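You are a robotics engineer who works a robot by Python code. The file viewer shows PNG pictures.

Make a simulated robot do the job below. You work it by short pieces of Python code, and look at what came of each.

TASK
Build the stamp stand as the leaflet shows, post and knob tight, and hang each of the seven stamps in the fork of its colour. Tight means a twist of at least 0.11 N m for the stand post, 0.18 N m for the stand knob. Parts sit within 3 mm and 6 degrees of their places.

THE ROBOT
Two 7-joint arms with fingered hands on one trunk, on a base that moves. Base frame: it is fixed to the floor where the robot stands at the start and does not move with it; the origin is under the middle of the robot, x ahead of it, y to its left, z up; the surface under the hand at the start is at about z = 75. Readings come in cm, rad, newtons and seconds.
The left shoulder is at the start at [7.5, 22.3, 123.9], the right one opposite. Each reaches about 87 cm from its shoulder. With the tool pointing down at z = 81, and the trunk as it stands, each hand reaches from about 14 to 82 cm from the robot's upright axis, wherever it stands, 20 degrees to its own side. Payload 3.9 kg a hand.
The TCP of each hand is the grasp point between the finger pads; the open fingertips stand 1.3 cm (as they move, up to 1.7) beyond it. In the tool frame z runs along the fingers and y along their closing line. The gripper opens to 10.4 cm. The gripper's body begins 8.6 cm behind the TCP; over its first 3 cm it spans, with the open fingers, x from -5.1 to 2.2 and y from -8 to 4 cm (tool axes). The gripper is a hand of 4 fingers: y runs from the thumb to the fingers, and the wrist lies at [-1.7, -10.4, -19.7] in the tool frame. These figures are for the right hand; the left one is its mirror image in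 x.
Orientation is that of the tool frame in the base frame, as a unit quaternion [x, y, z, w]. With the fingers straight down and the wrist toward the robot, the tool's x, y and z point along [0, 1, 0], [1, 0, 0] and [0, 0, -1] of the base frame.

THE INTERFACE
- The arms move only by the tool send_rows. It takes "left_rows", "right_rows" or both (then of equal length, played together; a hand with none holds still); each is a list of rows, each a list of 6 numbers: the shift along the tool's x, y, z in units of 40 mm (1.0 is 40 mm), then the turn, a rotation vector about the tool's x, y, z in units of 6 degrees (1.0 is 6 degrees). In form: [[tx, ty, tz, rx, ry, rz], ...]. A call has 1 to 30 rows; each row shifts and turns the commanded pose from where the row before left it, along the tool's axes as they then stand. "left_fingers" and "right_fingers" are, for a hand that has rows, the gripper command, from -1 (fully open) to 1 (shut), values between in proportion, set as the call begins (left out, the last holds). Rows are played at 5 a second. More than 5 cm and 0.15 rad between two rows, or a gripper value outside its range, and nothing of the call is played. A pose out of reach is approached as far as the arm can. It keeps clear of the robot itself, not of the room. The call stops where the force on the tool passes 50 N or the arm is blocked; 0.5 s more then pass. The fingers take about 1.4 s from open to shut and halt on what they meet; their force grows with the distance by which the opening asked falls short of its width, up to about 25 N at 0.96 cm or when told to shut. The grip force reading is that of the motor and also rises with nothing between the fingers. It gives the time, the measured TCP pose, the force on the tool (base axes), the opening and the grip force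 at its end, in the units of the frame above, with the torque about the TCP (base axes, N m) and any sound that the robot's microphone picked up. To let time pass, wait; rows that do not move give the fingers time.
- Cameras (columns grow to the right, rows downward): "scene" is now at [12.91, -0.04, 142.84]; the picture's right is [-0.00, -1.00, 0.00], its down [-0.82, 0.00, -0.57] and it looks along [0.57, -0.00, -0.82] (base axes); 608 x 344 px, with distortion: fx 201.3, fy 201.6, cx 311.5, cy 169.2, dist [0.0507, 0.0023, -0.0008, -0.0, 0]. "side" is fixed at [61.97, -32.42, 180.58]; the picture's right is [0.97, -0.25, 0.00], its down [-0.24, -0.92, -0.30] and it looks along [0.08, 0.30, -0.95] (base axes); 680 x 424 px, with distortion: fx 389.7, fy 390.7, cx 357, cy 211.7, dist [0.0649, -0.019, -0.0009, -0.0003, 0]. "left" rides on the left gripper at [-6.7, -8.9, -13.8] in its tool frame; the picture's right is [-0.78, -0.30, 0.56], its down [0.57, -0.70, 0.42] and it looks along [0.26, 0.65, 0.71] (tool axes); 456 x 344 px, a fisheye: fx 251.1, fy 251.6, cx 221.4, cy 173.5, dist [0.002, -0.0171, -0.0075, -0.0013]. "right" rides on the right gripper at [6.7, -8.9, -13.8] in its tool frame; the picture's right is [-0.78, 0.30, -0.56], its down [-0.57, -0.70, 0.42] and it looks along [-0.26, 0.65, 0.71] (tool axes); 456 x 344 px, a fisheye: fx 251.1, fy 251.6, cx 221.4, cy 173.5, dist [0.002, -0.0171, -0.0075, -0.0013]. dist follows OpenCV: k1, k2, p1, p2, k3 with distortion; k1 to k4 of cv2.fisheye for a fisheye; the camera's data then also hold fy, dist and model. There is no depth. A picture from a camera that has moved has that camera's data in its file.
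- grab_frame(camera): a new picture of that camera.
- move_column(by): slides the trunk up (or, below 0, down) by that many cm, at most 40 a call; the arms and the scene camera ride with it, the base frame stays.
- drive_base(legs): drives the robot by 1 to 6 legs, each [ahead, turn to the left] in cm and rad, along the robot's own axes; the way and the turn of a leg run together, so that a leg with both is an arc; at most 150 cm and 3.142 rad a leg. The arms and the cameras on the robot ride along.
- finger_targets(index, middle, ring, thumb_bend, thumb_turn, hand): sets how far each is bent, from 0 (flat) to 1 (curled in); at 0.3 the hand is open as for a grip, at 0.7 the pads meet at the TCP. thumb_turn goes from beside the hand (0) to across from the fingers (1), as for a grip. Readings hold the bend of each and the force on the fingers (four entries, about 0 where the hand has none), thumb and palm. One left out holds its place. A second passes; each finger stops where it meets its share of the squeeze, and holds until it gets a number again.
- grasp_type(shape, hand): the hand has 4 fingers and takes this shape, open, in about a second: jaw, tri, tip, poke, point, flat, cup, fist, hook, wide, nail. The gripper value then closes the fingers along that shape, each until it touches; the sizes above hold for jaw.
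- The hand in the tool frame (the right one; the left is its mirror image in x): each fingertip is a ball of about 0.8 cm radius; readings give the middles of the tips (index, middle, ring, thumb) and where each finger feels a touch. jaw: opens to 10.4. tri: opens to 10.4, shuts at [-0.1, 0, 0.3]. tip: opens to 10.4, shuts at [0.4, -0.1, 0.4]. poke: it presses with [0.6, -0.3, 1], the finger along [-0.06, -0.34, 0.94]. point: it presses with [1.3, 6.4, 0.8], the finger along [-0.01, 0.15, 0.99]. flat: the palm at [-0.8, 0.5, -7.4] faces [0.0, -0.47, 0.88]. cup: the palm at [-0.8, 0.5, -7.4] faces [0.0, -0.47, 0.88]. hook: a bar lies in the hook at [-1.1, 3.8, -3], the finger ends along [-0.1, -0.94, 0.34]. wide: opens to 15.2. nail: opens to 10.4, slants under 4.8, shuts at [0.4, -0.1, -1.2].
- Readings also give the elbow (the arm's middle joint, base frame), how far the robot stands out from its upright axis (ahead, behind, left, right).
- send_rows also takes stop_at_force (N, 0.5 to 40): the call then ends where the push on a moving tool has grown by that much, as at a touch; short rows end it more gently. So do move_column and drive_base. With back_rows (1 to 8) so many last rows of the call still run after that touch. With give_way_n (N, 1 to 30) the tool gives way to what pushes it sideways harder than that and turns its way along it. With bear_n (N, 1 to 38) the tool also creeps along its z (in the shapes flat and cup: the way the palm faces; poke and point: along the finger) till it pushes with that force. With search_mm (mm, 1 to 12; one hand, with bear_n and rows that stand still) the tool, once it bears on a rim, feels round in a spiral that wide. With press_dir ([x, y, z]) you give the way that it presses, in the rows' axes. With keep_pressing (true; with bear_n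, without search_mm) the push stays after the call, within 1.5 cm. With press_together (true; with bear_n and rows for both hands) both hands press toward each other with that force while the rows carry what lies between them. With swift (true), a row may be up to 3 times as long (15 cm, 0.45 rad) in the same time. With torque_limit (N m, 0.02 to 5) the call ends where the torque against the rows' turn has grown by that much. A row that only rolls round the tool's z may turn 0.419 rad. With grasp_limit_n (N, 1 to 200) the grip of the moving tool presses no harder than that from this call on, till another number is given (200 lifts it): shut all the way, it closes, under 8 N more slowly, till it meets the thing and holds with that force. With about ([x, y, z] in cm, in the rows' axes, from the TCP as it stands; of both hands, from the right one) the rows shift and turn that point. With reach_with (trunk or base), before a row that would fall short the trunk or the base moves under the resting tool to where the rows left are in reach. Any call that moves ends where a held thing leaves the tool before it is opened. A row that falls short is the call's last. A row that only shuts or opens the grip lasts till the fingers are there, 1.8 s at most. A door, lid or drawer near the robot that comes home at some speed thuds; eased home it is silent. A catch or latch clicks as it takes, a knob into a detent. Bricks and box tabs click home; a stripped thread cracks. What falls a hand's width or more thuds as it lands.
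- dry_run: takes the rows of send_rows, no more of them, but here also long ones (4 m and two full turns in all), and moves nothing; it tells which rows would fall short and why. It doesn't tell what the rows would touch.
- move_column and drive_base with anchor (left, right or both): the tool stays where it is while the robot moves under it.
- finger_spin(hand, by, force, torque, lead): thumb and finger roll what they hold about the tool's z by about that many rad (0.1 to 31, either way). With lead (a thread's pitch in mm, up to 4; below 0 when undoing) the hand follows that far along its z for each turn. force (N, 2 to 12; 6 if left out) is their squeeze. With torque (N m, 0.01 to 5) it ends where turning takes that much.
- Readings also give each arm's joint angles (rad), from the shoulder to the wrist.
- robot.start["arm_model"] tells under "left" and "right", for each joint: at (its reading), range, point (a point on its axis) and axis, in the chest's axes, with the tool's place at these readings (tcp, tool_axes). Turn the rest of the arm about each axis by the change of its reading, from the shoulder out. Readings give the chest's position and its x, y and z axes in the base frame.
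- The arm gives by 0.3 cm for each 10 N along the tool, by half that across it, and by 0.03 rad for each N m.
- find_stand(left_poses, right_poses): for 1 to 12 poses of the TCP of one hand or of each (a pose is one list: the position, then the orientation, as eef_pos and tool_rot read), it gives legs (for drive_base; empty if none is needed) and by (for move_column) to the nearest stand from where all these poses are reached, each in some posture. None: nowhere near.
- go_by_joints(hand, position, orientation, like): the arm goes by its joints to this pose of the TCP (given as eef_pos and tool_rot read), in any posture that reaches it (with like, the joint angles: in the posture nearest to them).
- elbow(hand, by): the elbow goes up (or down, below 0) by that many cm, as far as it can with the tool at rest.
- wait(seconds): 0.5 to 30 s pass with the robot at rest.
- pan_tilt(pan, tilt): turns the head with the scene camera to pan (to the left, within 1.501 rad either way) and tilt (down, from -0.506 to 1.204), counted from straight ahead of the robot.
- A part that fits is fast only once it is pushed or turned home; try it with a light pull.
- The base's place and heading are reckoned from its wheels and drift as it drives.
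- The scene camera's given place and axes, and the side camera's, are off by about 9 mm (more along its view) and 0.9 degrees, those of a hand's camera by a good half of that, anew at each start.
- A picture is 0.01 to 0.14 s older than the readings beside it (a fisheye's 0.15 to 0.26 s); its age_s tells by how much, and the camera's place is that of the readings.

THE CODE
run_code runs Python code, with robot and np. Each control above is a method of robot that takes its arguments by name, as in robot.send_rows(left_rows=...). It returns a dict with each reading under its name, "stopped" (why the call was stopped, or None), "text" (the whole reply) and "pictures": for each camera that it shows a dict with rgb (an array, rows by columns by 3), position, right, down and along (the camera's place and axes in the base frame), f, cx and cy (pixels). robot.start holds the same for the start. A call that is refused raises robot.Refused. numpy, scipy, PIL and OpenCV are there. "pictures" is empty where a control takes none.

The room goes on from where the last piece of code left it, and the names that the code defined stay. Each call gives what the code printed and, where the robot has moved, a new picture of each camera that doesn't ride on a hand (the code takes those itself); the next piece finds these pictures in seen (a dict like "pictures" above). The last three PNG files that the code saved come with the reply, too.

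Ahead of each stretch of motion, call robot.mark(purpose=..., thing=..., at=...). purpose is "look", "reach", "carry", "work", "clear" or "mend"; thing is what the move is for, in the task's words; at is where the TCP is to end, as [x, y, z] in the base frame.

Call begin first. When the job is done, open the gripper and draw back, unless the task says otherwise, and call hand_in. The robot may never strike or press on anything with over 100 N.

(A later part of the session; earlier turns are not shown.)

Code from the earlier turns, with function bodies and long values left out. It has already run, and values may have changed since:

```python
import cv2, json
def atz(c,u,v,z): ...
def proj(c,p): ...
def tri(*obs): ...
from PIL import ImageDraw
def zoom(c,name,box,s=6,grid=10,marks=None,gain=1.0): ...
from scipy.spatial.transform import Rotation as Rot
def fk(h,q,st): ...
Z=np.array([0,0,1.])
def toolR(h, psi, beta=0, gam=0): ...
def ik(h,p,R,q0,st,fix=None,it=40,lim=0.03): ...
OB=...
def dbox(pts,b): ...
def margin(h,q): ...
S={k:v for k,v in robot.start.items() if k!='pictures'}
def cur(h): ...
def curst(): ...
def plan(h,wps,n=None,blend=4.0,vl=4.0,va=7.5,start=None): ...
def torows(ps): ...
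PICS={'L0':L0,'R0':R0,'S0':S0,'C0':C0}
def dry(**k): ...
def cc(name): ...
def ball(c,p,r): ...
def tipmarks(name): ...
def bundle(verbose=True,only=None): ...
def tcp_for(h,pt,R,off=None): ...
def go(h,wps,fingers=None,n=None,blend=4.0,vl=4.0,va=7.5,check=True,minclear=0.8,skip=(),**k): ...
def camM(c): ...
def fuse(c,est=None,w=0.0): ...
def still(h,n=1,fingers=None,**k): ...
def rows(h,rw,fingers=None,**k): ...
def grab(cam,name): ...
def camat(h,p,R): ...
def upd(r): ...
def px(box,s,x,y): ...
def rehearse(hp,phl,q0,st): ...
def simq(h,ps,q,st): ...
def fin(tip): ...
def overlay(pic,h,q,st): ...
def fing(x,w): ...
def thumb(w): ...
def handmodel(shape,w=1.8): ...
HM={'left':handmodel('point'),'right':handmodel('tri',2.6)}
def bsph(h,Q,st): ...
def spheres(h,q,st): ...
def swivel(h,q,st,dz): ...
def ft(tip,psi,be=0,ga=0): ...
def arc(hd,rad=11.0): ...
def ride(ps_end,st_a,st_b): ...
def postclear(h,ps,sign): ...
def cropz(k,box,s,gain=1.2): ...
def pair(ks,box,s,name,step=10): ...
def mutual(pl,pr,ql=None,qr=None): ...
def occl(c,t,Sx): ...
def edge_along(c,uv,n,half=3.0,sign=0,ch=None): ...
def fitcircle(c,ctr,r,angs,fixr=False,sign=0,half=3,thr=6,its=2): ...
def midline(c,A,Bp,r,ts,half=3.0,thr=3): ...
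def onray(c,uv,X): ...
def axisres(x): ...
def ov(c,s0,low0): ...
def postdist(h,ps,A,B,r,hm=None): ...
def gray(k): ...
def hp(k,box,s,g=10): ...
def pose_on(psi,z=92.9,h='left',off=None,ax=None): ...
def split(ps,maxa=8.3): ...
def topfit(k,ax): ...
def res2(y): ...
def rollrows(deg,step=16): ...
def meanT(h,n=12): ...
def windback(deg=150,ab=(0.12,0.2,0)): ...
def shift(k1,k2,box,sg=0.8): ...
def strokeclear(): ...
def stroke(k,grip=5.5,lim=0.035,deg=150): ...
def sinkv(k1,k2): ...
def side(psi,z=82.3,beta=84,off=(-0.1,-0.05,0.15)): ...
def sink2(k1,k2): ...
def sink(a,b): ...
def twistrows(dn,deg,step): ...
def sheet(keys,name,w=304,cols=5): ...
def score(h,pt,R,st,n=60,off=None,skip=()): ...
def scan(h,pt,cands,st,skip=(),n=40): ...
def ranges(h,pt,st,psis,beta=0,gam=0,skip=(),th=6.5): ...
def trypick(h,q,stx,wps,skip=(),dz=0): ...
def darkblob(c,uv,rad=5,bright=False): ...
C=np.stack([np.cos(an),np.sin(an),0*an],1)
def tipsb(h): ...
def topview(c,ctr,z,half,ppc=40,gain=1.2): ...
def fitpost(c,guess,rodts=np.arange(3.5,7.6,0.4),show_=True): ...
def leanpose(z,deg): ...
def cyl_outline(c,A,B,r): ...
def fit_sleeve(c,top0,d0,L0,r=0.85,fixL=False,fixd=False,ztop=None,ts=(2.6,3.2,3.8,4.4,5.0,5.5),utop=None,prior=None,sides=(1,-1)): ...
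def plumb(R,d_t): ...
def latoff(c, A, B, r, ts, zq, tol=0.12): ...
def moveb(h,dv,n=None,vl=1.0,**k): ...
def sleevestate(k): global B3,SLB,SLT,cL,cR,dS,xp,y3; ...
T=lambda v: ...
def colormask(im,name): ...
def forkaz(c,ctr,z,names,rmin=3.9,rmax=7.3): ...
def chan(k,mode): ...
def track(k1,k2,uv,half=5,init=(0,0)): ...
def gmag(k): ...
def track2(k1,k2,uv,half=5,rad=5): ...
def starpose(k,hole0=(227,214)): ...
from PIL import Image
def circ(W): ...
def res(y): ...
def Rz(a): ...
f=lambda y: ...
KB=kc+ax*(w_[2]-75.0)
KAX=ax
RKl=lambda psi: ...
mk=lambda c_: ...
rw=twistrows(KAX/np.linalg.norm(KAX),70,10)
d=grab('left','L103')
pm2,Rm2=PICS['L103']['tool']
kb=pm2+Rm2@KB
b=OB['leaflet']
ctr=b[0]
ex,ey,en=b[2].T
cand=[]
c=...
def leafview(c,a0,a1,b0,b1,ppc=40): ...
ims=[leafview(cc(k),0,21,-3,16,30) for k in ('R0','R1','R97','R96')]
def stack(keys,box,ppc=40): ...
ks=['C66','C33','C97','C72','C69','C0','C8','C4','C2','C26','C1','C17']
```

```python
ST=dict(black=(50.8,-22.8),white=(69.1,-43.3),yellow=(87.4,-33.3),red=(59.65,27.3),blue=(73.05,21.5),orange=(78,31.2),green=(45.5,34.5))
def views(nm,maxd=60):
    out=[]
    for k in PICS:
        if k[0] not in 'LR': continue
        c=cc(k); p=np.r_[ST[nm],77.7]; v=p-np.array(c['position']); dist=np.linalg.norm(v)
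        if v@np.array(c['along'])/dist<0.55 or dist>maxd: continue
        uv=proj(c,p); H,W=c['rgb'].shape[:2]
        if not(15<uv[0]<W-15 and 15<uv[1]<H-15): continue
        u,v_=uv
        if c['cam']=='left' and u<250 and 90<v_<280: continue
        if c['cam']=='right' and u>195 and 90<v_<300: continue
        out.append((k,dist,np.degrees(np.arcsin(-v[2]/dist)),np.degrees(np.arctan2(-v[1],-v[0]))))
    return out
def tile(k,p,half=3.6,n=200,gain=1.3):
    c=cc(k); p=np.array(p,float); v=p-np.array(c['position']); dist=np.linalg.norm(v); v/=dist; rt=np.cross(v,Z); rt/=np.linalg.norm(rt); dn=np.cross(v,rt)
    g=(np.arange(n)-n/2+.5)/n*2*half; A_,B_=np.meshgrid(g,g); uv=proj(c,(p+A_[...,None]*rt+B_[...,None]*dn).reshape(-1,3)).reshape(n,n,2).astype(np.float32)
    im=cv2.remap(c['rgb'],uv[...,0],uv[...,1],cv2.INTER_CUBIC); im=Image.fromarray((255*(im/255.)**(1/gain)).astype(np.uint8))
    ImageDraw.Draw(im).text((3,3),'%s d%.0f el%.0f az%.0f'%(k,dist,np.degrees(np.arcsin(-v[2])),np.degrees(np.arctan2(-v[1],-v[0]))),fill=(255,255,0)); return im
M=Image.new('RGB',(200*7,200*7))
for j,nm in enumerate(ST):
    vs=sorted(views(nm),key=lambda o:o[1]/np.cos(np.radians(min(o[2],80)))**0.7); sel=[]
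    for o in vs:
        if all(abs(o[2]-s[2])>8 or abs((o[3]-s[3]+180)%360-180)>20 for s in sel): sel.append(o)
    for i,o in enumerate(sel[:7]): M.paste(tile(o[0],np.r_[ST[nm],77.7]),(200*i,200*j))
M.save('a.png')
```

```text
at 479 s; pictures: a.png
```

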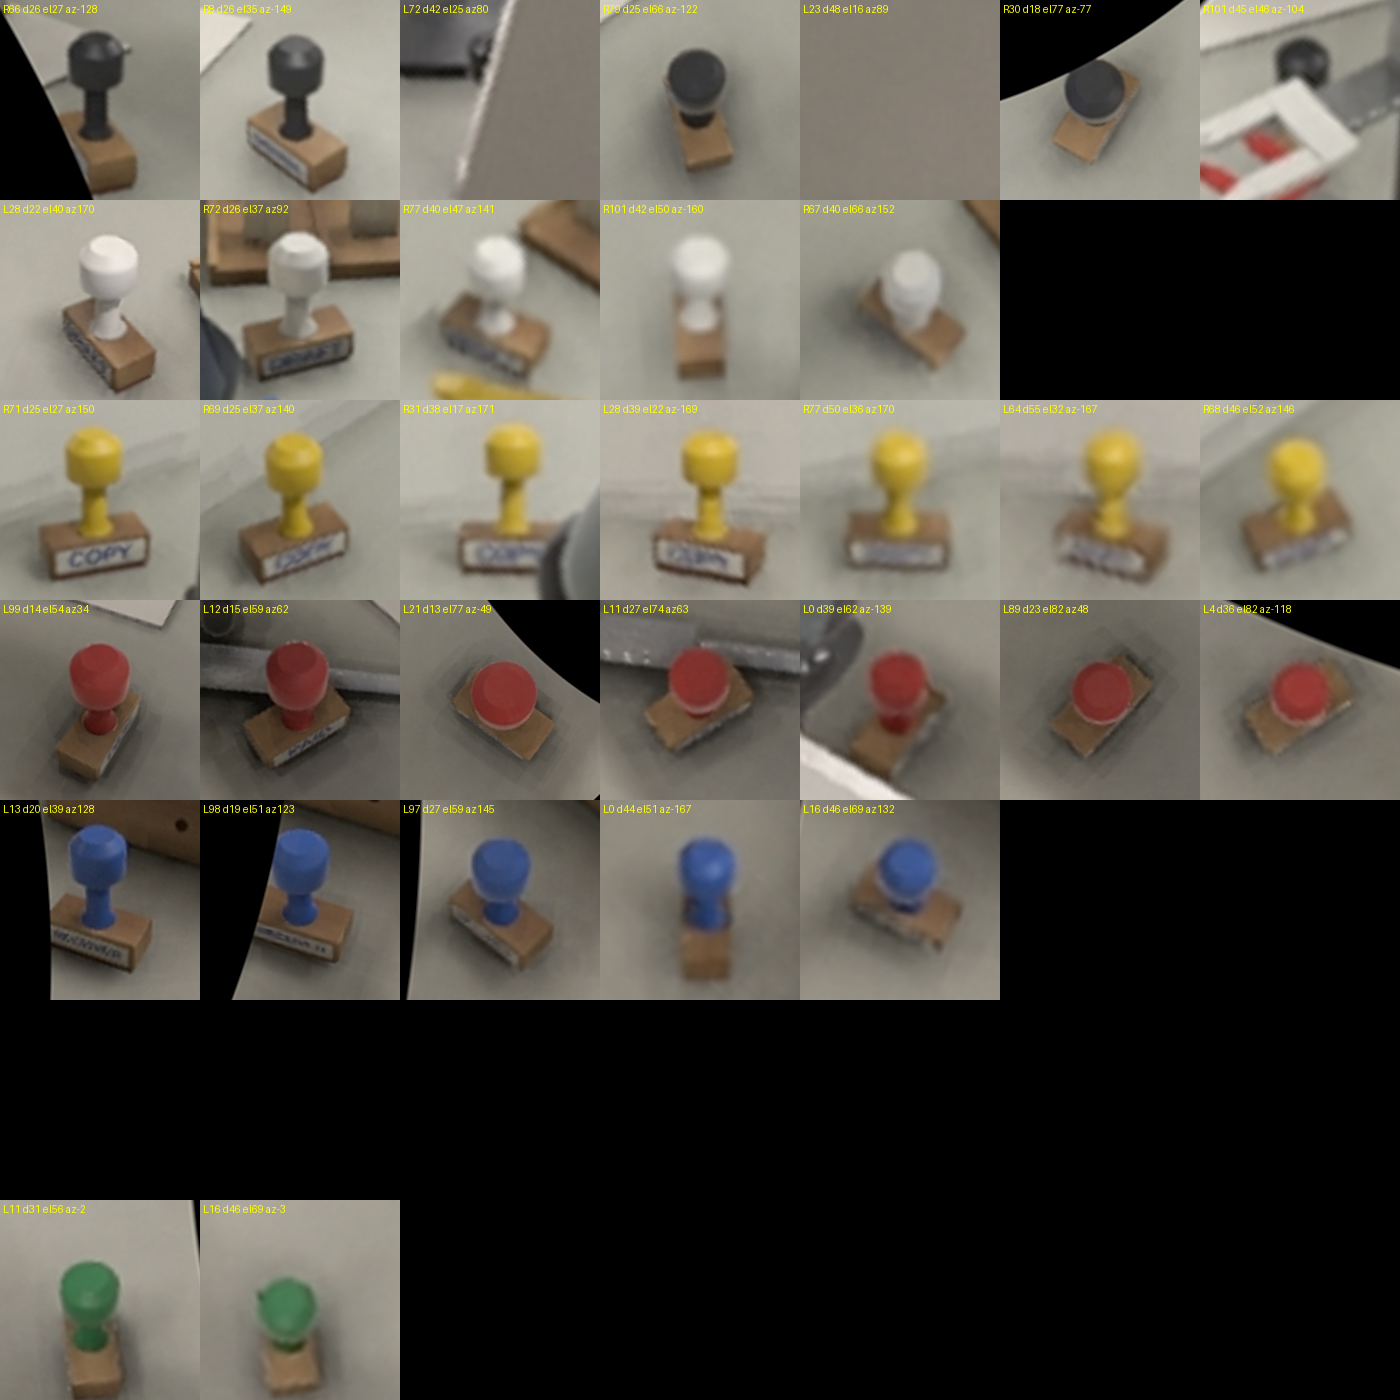

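```python
def tile2(k,p,pts,half=3.4,n=680,gain=1.3):
    c=cc(k); p=np.array(p,float); im=tile(k,p,half,n,gain); cp=np.array(c['position']); v=p-cp; dist=np.linalg.norm(v); v/=dist; rt=np.cross(v,Z); rt/=np.linalg.norm(rt); dn=np.cross(v,rt)
    dr=ImageDraw.Draw(im)
    for P in pts:
        w=P-cp; w=w*dist/(w@v); x=n/2+w@rt*n/2/half; y=n/2+w@dn*n/2/half; dr.ellipse([x-1.2,y-1.2,x+1.2,y+1.2],fill=(0,255,255))
    return im
SP=dict(zb=1.3,zn0=1.75,zn1=3.2,zh0=3.55,zh1=4.75,zt=5.2,rh=1.05,rn=0.44,rt=0.68,L=1.9,W=0.9)
def stamppts(base,yaw,up=Z,sp=SP):
    Rr_=Rot.from_rotvec(np.cross(Z,up)).as_matrix()@Rz(yaw); P=[]
    for z,r_ in((sp['zt'],sp['rt']),(sp['zh1'],sp['rh']),(sp['zh0'],sp['rh']),(sp['zb'],0.62)): P+=list(z*Z+r_*C)
    for z in(0,sp['zb']):
        for t in np.linspace(-1,1,9):
            P+=[[t*sp['L'],sp['W'],z],[t*sp['L'],-sp['W'],z],[sp['L'],t*sp['W'],z],[-sp['L'],t*sp['W'],z]]
    return np.array(base,float)+np.array(P)@Rr_.T
ims=[tile2('R71',[87.4,-33.3,77.7],stamppts([87.6,-33.25,75],80)),tile2('R72',[69.1,-43.3,77.7],stamppts([69.1,-43.3,75],22)),tile2('R8',[50.8,-22.8,77.7],stamppts([50.85,-22.7,75],73)),tile2('L13',[73.05,21.5,77.7],stamppts([73.05,21.45,75],11))]
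Image.fromarray(np.vstack([np.hstack(ims[:2]),np.hstack(ims[2:])])).save('a.png')
```

```text
at 479 s; pictures: a.png
```

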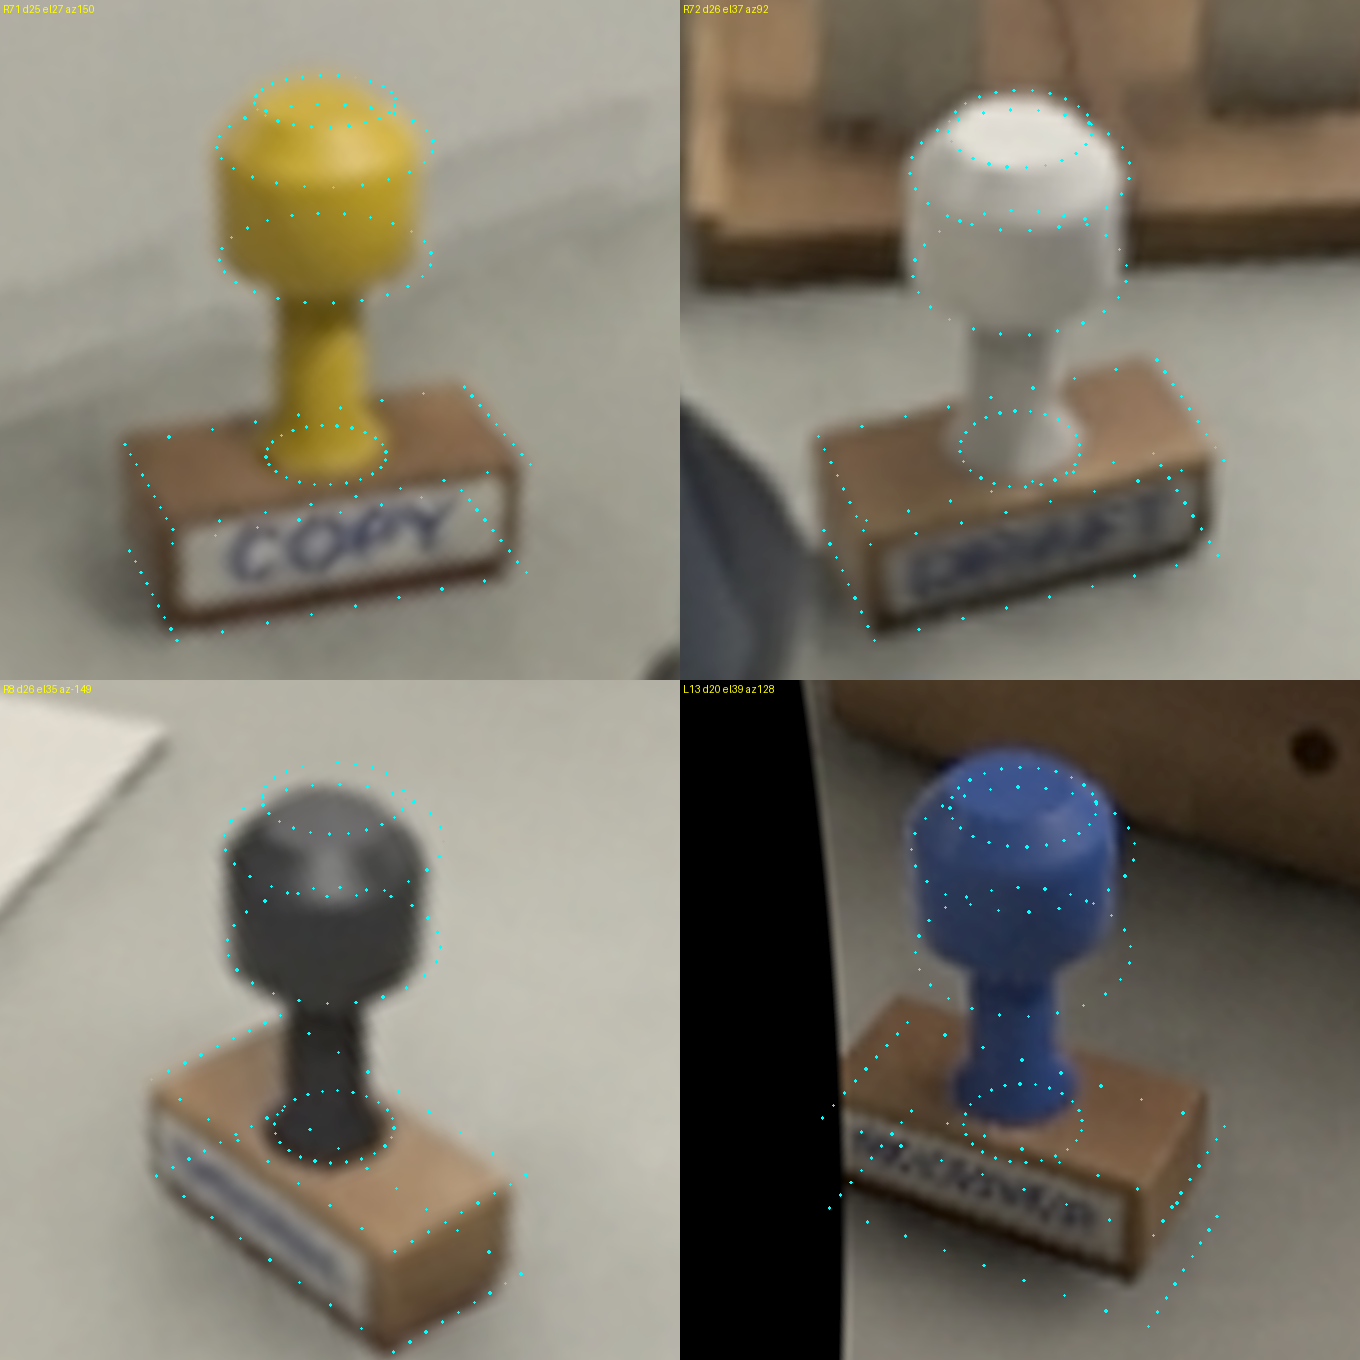

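```python
SP=dict(zb=1.35,zh0=3.6,zh1=4.75,zt=5.15,rh=1.02,rn=0.44,rt=0.66,L=1.86,W=0.87)
AX=np.array([50.92,-35.8]); LOW=dict(yellow=-45,red=45,blue=135,green=-135); UP=dict(black=0,white=120,orange=-120)
STATE=dict(low=82.5,up=82.5,hung=[])
def forkinfo(nm,state=None):
    s=STATE if state is None else state
    return (s['low']+LOW[nm],5.25,84.3) if nm in LOW else (s['up']+UP[nm],4.2,92.2)
def standOB(state=None):
    s=STATE if state is None else state; o={}
    for nm in list(LOW)+list(UP):
        az,r_,z=forkinfo(nm,s); Rr_=Rz(az); tipr=r_+1.85
        o['fork_'+nm]=(np.r_[AX,z-0.15]+Rr_@np.array([tipr-1.5,0,0]),np.array([1.5,1.05,0.17]),Rr_)
        o['arm_'+nm]=(np.r_[AX,z-0.15]+Rr_@np.array([(tipr-3)/2,0,0]),np.array([(tipr-3)/2,0.6,0.15]),Rr_)
        if nm in s['hung']:
            o['head_'+nm]=(np.r_[AX,z+0.85]+Rr_@np.array([r_,0,0]),np.array([0.95,0.95,0.85]),Rr_)
            o['block_'+nm]=(np.r_[AX,z-2.8]+Rr_@np.array([r_,0,0]),np.array([0.9,1.9,0.7]),Rr_)
    o['post']=(np.r_[AX,84.5],np.array([0.9,0.9,9]),np.eye(3)); o['top']=(np.r_[AX,93.65],np.array([1.3,1.3,1.75]),np.eye(3))
    return o
for k in('post','star4','star3'): OB.pop(k,None)
def setstand():
    for k in [k for k in OB if k.split('_')[0] in('fork','arm','head','block')]: OB.pop(k)
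    OB.update(standOB())
setstand()
GZ=4.35
def headpt(nm,state=None,dr=0,dz=0):
    az,r_,z=forkinfo(nm,state); return np.r_[AX,z-3.5+GZ+dz]+Rz(az)@np.array([r_+dr,0,0])
def handd(h,p,R,obs,hm=None):
    hm=HM[h] if hm is None else hm; m=hm[:,:3].copy()
    if h=='left': m[:,0]*=-1
    P=p+m@R.T; best_=(99,'',0)
    for k,b in obs.items():
        d_=dbox(P,b)-hm[:,3]; i=d_.argmin()
        if d_[i]<best_[0]: best_=(round(float(d_[i]),1),k,int(i))
    return best_
hmt=handmodel('tip',3.2)
for nm in('red','blue','green','yellow','black'):
    az=forkinfo(nm)[0]; o={k:b for k,b in standOB().items() if k!='fork_'+nm}
    for h in('left','right'):
        s=1 if h=='right' else -1
        print(nm,h,[(b_,)+handd(h,tcp_for(h,headpt(nm,dz=0.4),toolR(h,az+s*90*(1 if b_>=0 else -1),b_)),toolR(h,az+s*90*(1 if b_>=0 else -1),b_),o,hmt)[:2] for b_ in(0,10,20,30,40,-20,-30,-40,-50)])
```

```text
red left [(0, -0.4, 'fork_black'), (10, -0.0, 'fork_black'), (20, 1.0, 'fork_black'), (30, 2.0, 'fork_black'), (40, 2.6, 'fork_black'), (-20, 0.6, 'fork_black'), (-30, 1.1, 'fork_white'), (-40, 1.9, 'fork_white'), (-50, 2.8, 'fork_white')]
red right [(0, -0.5, 'fork_black'), (10, 0.2, 'fork_black'), (20, 1.3, 'fork_black'), (30, 2.4, 'fork_black'), (40, 3.2, 'fork_black'), (-20, 0.2, 'fork_black'), (-30, -0.1, 'fork_black'), (-40, -0.2, 'fork_black'), (-50, 0.2, 'fork_black')]
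blue left [(0, -0.1, 'fork_white'), (10, -0.2, 'fork_white'), (20, 0.5, 'fork_white'), (30, 1.6, 'fork_white'), (40, 2.7, 'fork_white'), (-20, -0.7, 'fork_white'), (-30, -0.9, 'fork_white'), (-40, -0.7, 'fork_white'), (-50, 0.4, 'fork_white')]
blue right [(0, -0.0, 'fork_white'), (10, 0.2, 'fork_white'), (20, 1.0, 'fork_white'), (30, 2.1, 'fork_white'), (40, 3.0, 'fork_white'), (-20, -0.3, 'fork_white'), (-30, -0.1, 'fork_white'), (-40, -0.0, 'fork_white'), (-50, -0.1, 'fork_white')]
green left [(0, -0.0, 'fork_orange'), (10, 0.2, 'fork_orange'), (20, 1.0, 'fork_orange'), (30, 2.1, 'fork_orange'), (40, 3.0, 'fork_orange'), (-20, -0.3, 'fork_orange'), (-30, -0.1, 'fork_orange'), (-40, -0.0, 'fork_orange'), (-50, -0.1, 'fork_orange')]
green right [(0, -0.1, 'fork_orange'), (10, -0.2, 'fork_orange'), (20, 0.5, 'fork_orange'), (30, 1.6, 'fork_orange'), (40, 2.7, 'fork_orange'), (-20, -0.7, 'fork_orange'), (-30, -0.9, 'fork_orange'), (-40, -0.7, 'fork_orange'), (-50, 0.4, 'fork_orange')]
yellow left [(0, -0.5, 'fork_black'), (10, 0.2, 'fork_black'), (20, 1.3, 'fork_black'), (30, 2.4, 'fork_black'), (40, 3.2, 'fork_black'), (-20, 0.2, 'fork_black'), (-30, -0.1, 'fork_black'), (-40, -0.2, 'fork_black'), (-50, 0.2, 'fork_black')]
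yellow right [(0, -0.4, 'fork_black'), (10, -0.0, 'fork_black'), (20, 1.0, 'fork_black'), (30, 2.0, 'fork_black'), (40, 2.6, 'fork_black'), (-20, 0.6, 'fork_black'), (-30, 1.1, 'fork_orange'), (-40, 1.9, 'fork_orange'), (-50, 2.8, 'fork_orange')]
black left [(0, 2.7, 'top'), (10, 2.8, 'top'), (20, 3.1, 'top'), (30, 3.3, 'top'), (40, 3.5, 'top'), (-20, 1.9, 'top'), (-30, 2.5, 'top'), (-40, 3.1, 'top'), (-50, 3.6, 'top')]
black right [(0, 2.6, 'top'), (10, 2.8, 'top'), (20, 3.1, 'top'), (30, 3.3, 'top'), (40, 3.6, 'top'), (-20, 1.9, 'top'), (-30, 2.4, 'top'), (-40, 2.9, 'top'), (-50, 3.4, 'top')]
at 479 s; pictures: none, as the robot has not moved
```

```python
HM['left']=handmodel('tip',3.2); HM['right']=handmodel('tip',3.2)
STK=tuple(k for k in OB if k.split('_')[0] in('fork','arm'))
azs=list(range(-180,180,15)); print('az        ',''.join('%d'%(abs(a)//10%10) if a%45==0 else ' ' for a in azs),azs[::3])
def rng2(h,ptf,psif,beta,gam=0,st_=None,skip=()):
    st_=curst() if st_ is None else st_; s=''
    for a in azs:
        v=score(h,ptf(a),toolR(h,psif(a),beta,gam),st_,30,skip=skip)[0]; s+='#' if v>=8 else '+' if v>=6.5 else '.' if v>0 else ' '
    return s
for lvl,r_,z in(('low',5.25,85.5),('up ',4.2,93.4)):
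    for h in('left','right'):
        s=1 if h=='right' else -1
        for beta in ((30,45,-45) if lvl=='low' else (0,20,40,-20,-40)):
            print(lvl,h[0],'%4d'%beta,rng2(h,lambda a:np.r_[AX,z]+Rz(a)@np.array([r_,0,0]),lambda a:a+s*90*(1 if beta>=0 else -1),beta,skip=STK+('post','top'))+'|')
print('picks: columns are psi')
for nm,h in(('red','left'),('blue','left'),('green','left'),('orange','left'),('black','right'),('white','right'),('yellow','right'),('black','left'),('white','left'),('yellow','left')):
    for beta in((0,20,35,-30) if nm in UP else (30,45)):
        print('%-6s'%nm,h[0],'%3d'%beta,rng2(h,lambda a:np.r_[ST[nm],79.35],lambda a:a,beta,skip=(nm,))+'|')
```

```text
az         8  3  9  4  0  4  9  3   [-180, -135, -90, -45, 0, 45, 90, 135]
low l   30               ....###   |
low l   45                ....##+  |
low l  -45 #+                +..+##|
low r   30 ############   +#+....##|
low r   45 ##########       .....+#|
low r  -45 ####+.+    ++.....######|
up  l    0             ########+   |
up  l   20              #######++  |
up  l   40               #+.####+  |
up  l  -20 ###+               #####|
up  l  -40 ##.               #.+###|
up  r    0 ++#############+##+..+ .|
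up  r   20 ##++##########++..+#.#++|
up  r   40 #++########+     +...#+#|
up  r  -20 #####++ ++ ...#+###++#+#|
up  r  -40 ####+ +   +......###++##|
picks: columns are psi
red    l  30 #+     #+++...+.........|
red    l  45 .        ....++........ |
blue   l  30           ##++.......   |
blue   l  45            ..+##.....   |
green  l  30 ..########.++####.......|
green  l  45 ...+++.+.....+####+.. . |
orange l   0          .........      |
orange l  20            .......+.    |
orange l  35             ....+...    |
orange l -30       +++......         |
black  r   0 ....   ....+++........+.|
black  r  20 ... ......++........+#..|
black  r  35 ... ...+...........##...|
black  r -30 .. .....  .......++.....|
white  r   0      .......+.+.        |
white  r  20     ........+           |
white  r  35    .........            |
white  r -30          ..........     |
yellow r  30                         |
yellow r  45                         |
black  l   0    ..........+..        |
black  l  20      ............       |
black  l  35        ...........      |
black  l -30 ........+++.            |
white  l   0                         |
white  l  20                         |
white  l  35                         |
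white  l -30                         |
yellow l  30                         |
yellow l  45                         |
at 479 s; pictures: none, as the robot has not moved
```

```python
print(curst())
def sc2(h,pt,R,st_,skip=(),n=50):
    s_=score(h,pt,R,st_,n,skip=skip)
    return 'none' if s_[1] is None else '%.1f %.1f%s/%s m%.2f'%(s_[0],s_[2][0],s_[2][1][:5],s_[2][2][-4:],s_[3])
for nm,psis,bs in(('red',(-30,-15,0,15),(30,40)),('blue',(-20,-5,10,25),(30,40)),('green',(-15,0,15),(30,40)),('orange',(-60,-50,40,60,80),(0,20))):
    for b_ in bs:
        print(nm,b_,' | '.join('%d: '%a+sc2('left',np.r_[ST[nm],79.35],toolR('left',a,b_),curst(),(nm,)) for a in psis))
```

```text
(5.58, -0.58, np.float64(-0.11113209165315932), 124.33)
red 30 -30: 6.6 1.1bbox/and5 m0.47 | -15: 6.4 0.9bbox/and5 m0.83 | 0: 5.7 0.4bbox/and8 m0.33 | 15: 7.3 1.8bbox/and8 m0.41
red 40 -30: 5.0 -0.5bbox/and5 m0.36 | -15: 4.8 -0.7bbox/and5 m0.66 | 0: 5.2 -0.3bbox/and8 m0.84 | 15: 7.1 1.6bbox/and7 m0.56
blue 30 -20: 8.3 2.8orang/nd13 m0.65 | -5: 7.5 2.0orang/nd13 m0.71 | 10: 7.2 1.7orang/nd13 m0.65 | 25: 8.1 2.6orang/nd13 m0.35
blue 40 -20: 7.0 1.5orang/and8 m0.36 | -5: 6.8 1.3orang/and8 m0.79 | 10: 7.0 1.5orang/nd13 m1.03 | 25: 8.0 2.5orang/nd13 m0.37
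green 30 -15: 7.6 2.1gbox/and5 m0.35 | 0: 7.8 2.3gbox/and8 m0.52 | 15: 8.0 2.5gbox/and8 m0.37
green 40 -15: 6.0 0.5gbox/and5 m0.38 | 0: 6.7 1.2gbox/and5 m0.64 | 15: 7.5 2.0gbox/and8 m0.41
orange 0 -60: none | -50: none | 40: 5.1 -0.4wall/nd16 m0.78 | 60: 5.9 0.4wall/nd16 m0.67 | 80: 5.1 -0.4wall/and0 m0.39
orange 20 -60: none | -50: none | 40: 5.8 0.3wall/nd17 m0.61 | 60: 6.7 1.2wall/nd17 m0.56 | 80: 6.7 2.5wall/nd17 m0.22
at 479 s; pictures: none, as the robot has not moved
```

```python
def boxpts(b,n=7):
    P=[]
    for t in np.linspace(-1,1,n):
        for s1 in(-1,1):
            for s2 in(-1,1): P+=[[t,s1,s2],[s1,t,s2],[s1,s2,t]]
    return b[0]+(np.array(P)*b[1])@b[2].T
a=grab('side','S104'); b=grab('scene','C104')
P=np.vstack([boxpts(OB[k]) for k in('gbox','bbox','rbox')]+[stamppts(np.r_[ST[k],75],y)[::6] for k,y in(('red',3),('blue',11),('orange',80),('green',0))])
zoom(a,'a.png',(200,20,400,160),s=6,grid=20,marks=proj(a,P),gain=1.2)
b=cc('C97'); zoom(b,'b.png',(90,130,260,250),s=7,grid=20,marks=proj(b,P))
for k in PICS:
    if k[0]=='L':
        c=cc(k); v=np.array([64,40,80.])-c['position']; 
        if v@np.array(c['along'])/np.linalg.norm(v)>0.6: print(k,np.round(c['position']),proj(c,np.array([64,40,80.])).round(),end='; ')
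```

```text
L0 [ 46.  15. 112.] [184. 263.]; L1 [ 46.  15. 117.] [201. 267.]; L2 [ 54.   5. 117.] [179. 356.]; L3 [ 54.   5. 117.] [179. 356.]; L45 [ 42. -44. 107.] [ 50. 270.]; L50 [ 41. -44. 107.] [ 49. 267.]; L60 [ 42. -44. 106.] [ 47. 268.]; L62 [ 42. -44. 106.] [ 47. 268.]; L63 [ 42. -44. 106.] [ 47. 269.]; L64 [ 42. -44. 106.] [ 47. 269.]; L65 [ 42. -44. 106.] [ 47. 269.]; L66 [ 42. -44. 106.] [ 48. 269.];
at 479 s; pictures: a.png, b.png
```

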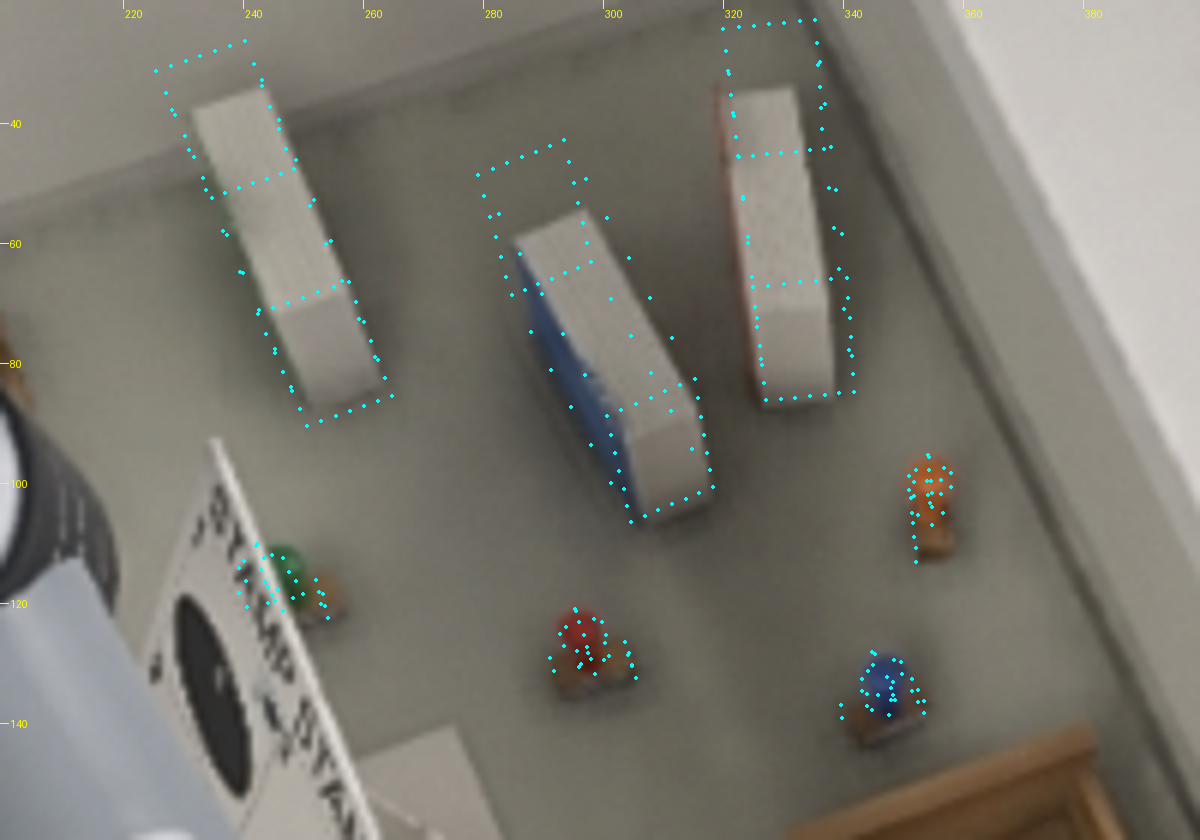

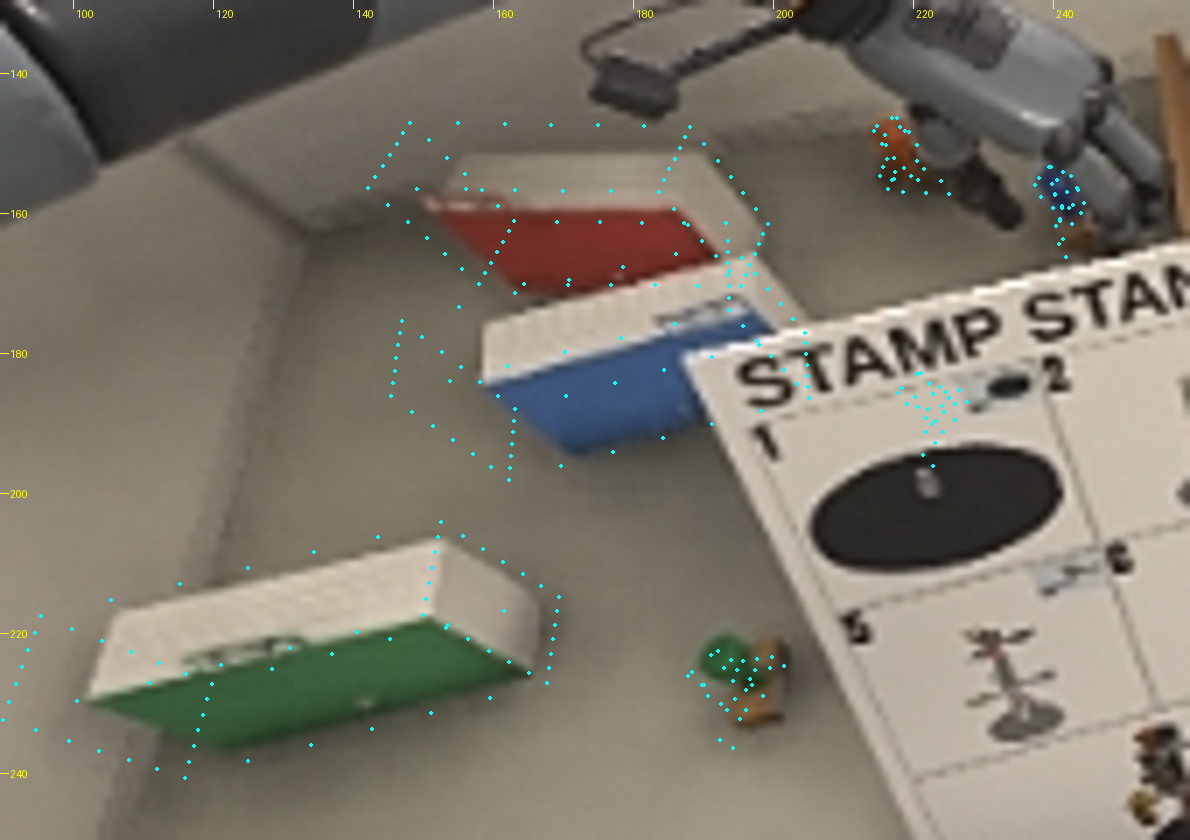

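```python
a=cc('S104'); b=cc('C97')
for nm,u1,u2 in(('b far-l',(285,59),(158.5,184)),('b far-r',(297,54.2),(158.8,175.8)),('b near-r',(315.8,87),(197,166)),('g near-l',(244.5,72),(151,218)),('g near-r',(256.5,67.5),(152.5,206.5)),('g far-l',(231.5,38),(102,230)),('r near-l',(325.5,71),(186,159.5)),('r near-r',(337,70.5),(190.5,151)),('green',(246.7,113.5),(192.7,223.5)),('orange',(354.3,99),(217.3,149))):
    print(nm,tri((a,*u1),(b,*u2)))
for u in((306,107),(318,102.5),(251,88),(263.3,84),(326.5,87),(338.5,86)): print(u,atz(a,*u,75).round(1))
ims=[tile2('L11',[45.5,34.5,77.7],stamppts([46.0,34.2,75],0),n=450),tile2('L16',[45.5,34.5,77.7],stamppts([46.0,34.2,75],0),n=450),tile2('C97',[45.5,34.5,77.7],stamppts([46.0,34.2,75],0),n=450),tile2('S104',[78,31.2,77.7],stamppts([78,31.2,75],80),n=450),tile2('C104',[78,31.2,77.7],stamppts([78,31.2,75],80),n=450),tile2('L99',[59.65,27.3,77.7],stamppts([59.65,27.3,75],3),n=450)]
Image.fromarray(np.vstack([np.hstack(ims[:3]),np.hstack(ims[3:])])).save('a.png')
```

```text
b far-l (array([61.07679052, 47.0925754 , 82.69254336]), [0.05, 0.05])
b far-r (array([64.85363605, 48.22964811, 82.32083834]), [0.02, 0.02])
b near-r (array([67.69916092, 36.01166882, 82.26620856]), [0.06, 0.06])
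g near-l (array([48.77147171, 45.92996664, 82.24495691]), [0.08, 0.08])
g near-r (array([52.47062909, 46.25691571, 82.76734388]), [0.01, 0.01])
g far-l (array([47.12295519, 58.91031966, 81.73266337]), [0.03, 0.03])
r near-l (array([71.72065186, 40.90202142, 81.82746614]), [0.01, 0.01])
r near-r (array([74.88929293, 39.40182633, 82.91608975]), [0.02, 0.02])
green (array([46.43003404, 34.55999657, 79.17860423]), [0.01, 0.01])
orange (array([77.93896   , 31.21823655, 79.40381227]), [0.06, 0.06])
(306, 107) [63.6 35.1 75. ]
(318, 102.5) [67.6 35.7 75. ]
(251, 88) [48.7 45.7 75. ]
(263.3, 84) [52.6 46.2 75. ]
(326.5, 87) [71.4 40.3 75. ]
(338.5, 86) [75.1 39.7 75. ]
at 479 s; pictures: a.png
```

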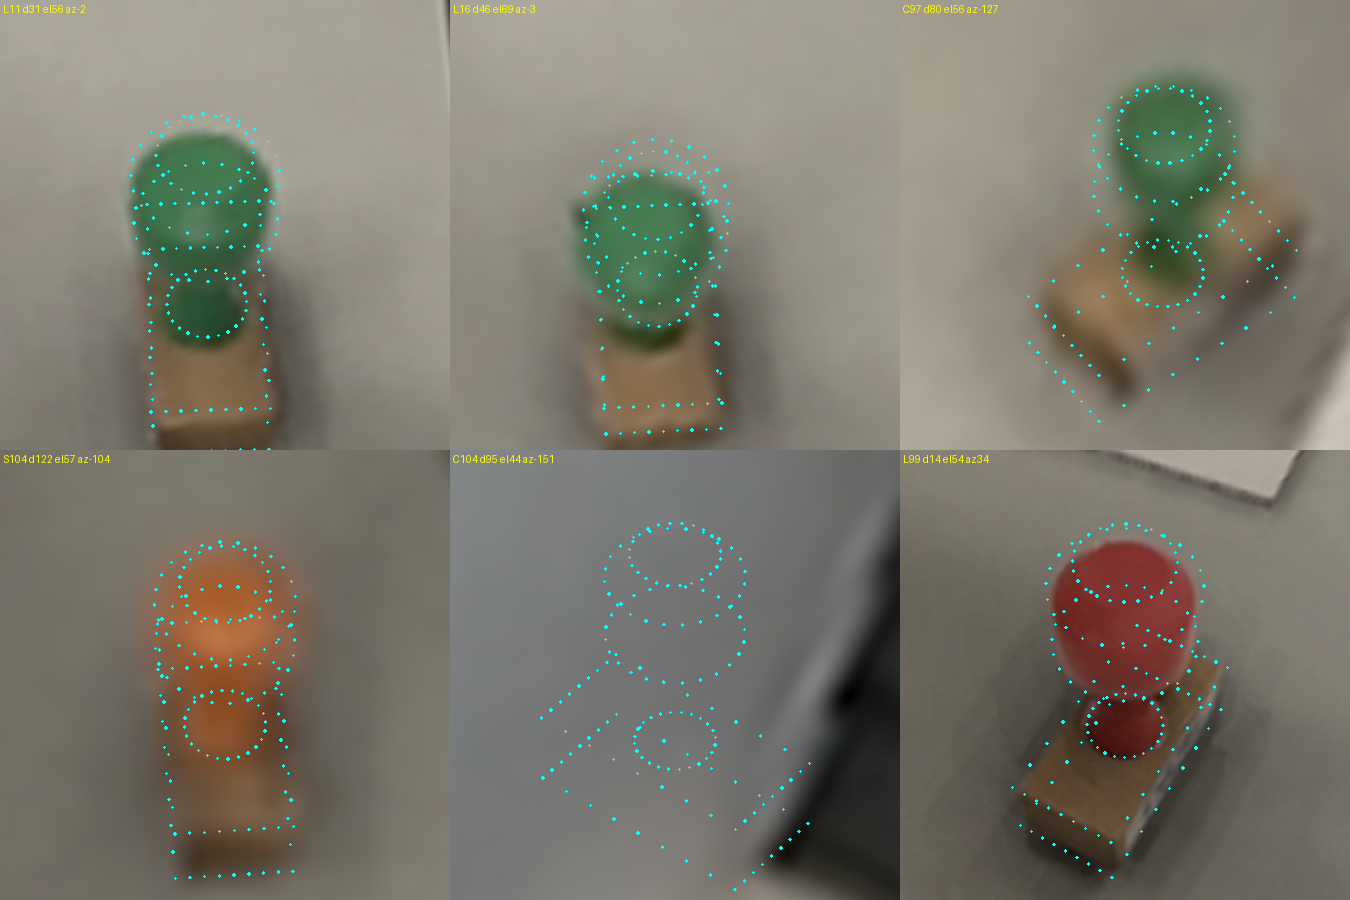

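```python
OB['bbox']=(np.array([64.35,41.6,78.85]),np.array([2.1,6.4,3.85]),Rz(12.6)); OB['gbox']=(np.array([49.8,52.6,78.85]),np.array([2.1,6.8,3.85]),Rz(7)); OB['rbox']=(np.array([74.3,46.3,78.85]),np.array([2.1,6.5,3.85]),Rz(-10))
ST['green']=(46.3,34.2); ST['red']=(59.68,27.33); YAW=dict(black=73,white=22,yellow=80,red=3,blue=11,orange=80,green=1)
for k in ST: OB[k]=(np.r_[ST[k],77.6],np.array([1.9,1.05,2.6]),Rz(YAW[k]))
st=curst()
for b_ in(28,33,38):
    for dl in(-20,-10,0):
        a1=sc2('left',np.r_[ST['red'],79.35],toolR('left',3+dl,b_),st,('red',))
        a2=[sc2('left',headpt('red',dr=dr,dz=0.5),toolR('left',37.5+dl,b_),st,('fork_red',)) for dr in(0,3.2)]
        print(b_,dl,a1,'||',a2)
```

```text
28 -20 6.7 1.2bbox/and8 m0.88 || ['6.2 0.7fork_/and6 m0.35', '8.5 3.0fork_/nd16 m0.35']
28 -10 6.3 0.8bbox/and8 m0.38 || ['5.7 1.3fork_/and6 m0.24', '9.0 3.6fork_/nd16 m0.34']
28 0 6.8 1.3bbox/and8 m0.51 || ['5.3 1.9fork_/nd16 m0.14', '8.1 4.2fork_/nd16 m0.21']
33 -20 6.0 0.5bbox/and8 m0.62 || ['6.7 1.2fork_/and6 m0.37', '8.3 2.9leafl/and8 m0.34']
33 -10 5.6 0.1bbox/and8 m0.83 || ['6.7 1.8fork_/nd16 m0.29', '8.8 3.3leafl/and8 m0.36']
33 0 6.3 0.8bbox/and8 m0.55 || ['6.0 2.1fork_/nd16 m0.19', '6.9 4.1leafl/and8 m0.09']
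38 -20 5.4 -0.1bbox/and8 m0.87 || ['7.3 1.8fork_/and6 m0.41', '8.0 2.5leafl/and8 m0.36']
38 -10 4.9 -0.6bbox/and8 m0.87 || ['7.1 2.1fork_/nd16 m0.30', '8.4 2.9leafl/and8 m0.36']
38 0 5.9 0.4bbox/and8 m0.78 || ['6.4 2.4fork_/nd16 m0.20', '8.4 3.7leafl/and8 m0.27']
at 479 s; pictures: none, as the robot has not moved
```

```python
HM['left']=handmodel('tri',4.2); HM['right']=handmodel('tri',4.2)
pl0,Rl0=cur('left'); RR_=toolR('left',15,33); pRed=tcp_for('left',np.r_[ST['red'],79.35],RR_)
wl=[(pl0+Z*4,Rl0),(np.array([60,-20,103.]),toolR('left',-90,0)),(np.array([64,6,105.]),toolR('left',-50,10)),(np.array([62,26,101.]),toolR('left',-5,25)),(pRed+np.array([0,1.5,9]),RR_)]
pl_=plan('left',wl,vl=4,va=7.5); pl_=[pl_[0]]*2+pl_
def allclear(h,ps,q=None,st_=None,th=5,skip=()):
    q=np.array(S[h+'_joint angles'] if q is None else q,float); st_=curst() if st_ is None else st_; out={}; mm=(9,0); me=0
    for i,(pp,RR) in enumerate(ps[1:]):
        q,e=ik(h,pp,RR,q,st_); S_,N_=spheres(h,q,st_); mm=min(mm,margin(h,q)); me=max(me,e)
        for k,b in OB.items():
            if k in skip: continue
            d_=dbox(S_[:,:3],b)-S_[:,3]; j=d_.argmin(); out[k]=min(out.get(k,(99,)),(round(float(d_[j]),1),N_[j],i))
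    print(h,'rows',len(ps)-1,'err %.1f'%me,'margin',mm,'q',q.round(2),'elb',fk(h,q,st_)[2][3].round(0),{k:v for k,v in sorted(out.items(),key=lambda o:o[1][0]) if v[0]<th}); return q
q=allclear('left',pl_)
KC=np.array([-0.15,0.0,0.33])
Rk=toolR('right',128); pk=tcp_for('right',np.r_[AX,94.95],Rk,KC)
wr=[(np.array([52,-45,99.5]),toolR('right',50,12)),(pk+Z*3.3,Rk)]
pr_=plan('right',wr,vl=3,va=9); n0=len(pl_)-len(pr_); pr_=[pr_[0]]*n0+pr_
allclear('right',pr_); mutual(pl_,pr_); print(n0)
print(robot.dry_run(left_rows=torows(pl_),right_rows=torows(pr_))['text'][:200])
```

```text
left rows 25 err 0.0 margin (0.33, 4) q [-0.1   1.58 -0.67  1.9  -0.13 -0.12  2.33] elb [ 19.  49. 123.] {'lwall': (1.5, 'fore', 24), 'top': (2.3, 'hand14', 0), 'leaflet': (2.6, 'hand0', 24), 'fork_white': (3.5, 'hand14', 0), 'post': (3.8, 'hand14', 0), 'fork_black': (3.9, 'hand18', 0), 'arm_white': (3.9, 'hand14', 0), 'arm_black': (4.2, 'hand18', 0)}
right rows 25 err 0.0 margin (0.03, 6) q [ 0.61  1.02 -0.38  1.64  1.84 -1.98 -1.66] elb [ 24. -47. 114.] {'top': (4.0, 'hand16', 20)}
mutual (11.8, 0, 'hand16', 'hand18')
9
every row is in reach
left fingertips at the last pose, as now bent (base frame): [[61.2, 28.9, 88.3], [60.9, 30.5, 87.3], [57.4, 35.0, 92.0], [57.5, 28.6, 88.1]]
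right fingertips at the last pose, as
at 479 s; pictures: scene, side
```

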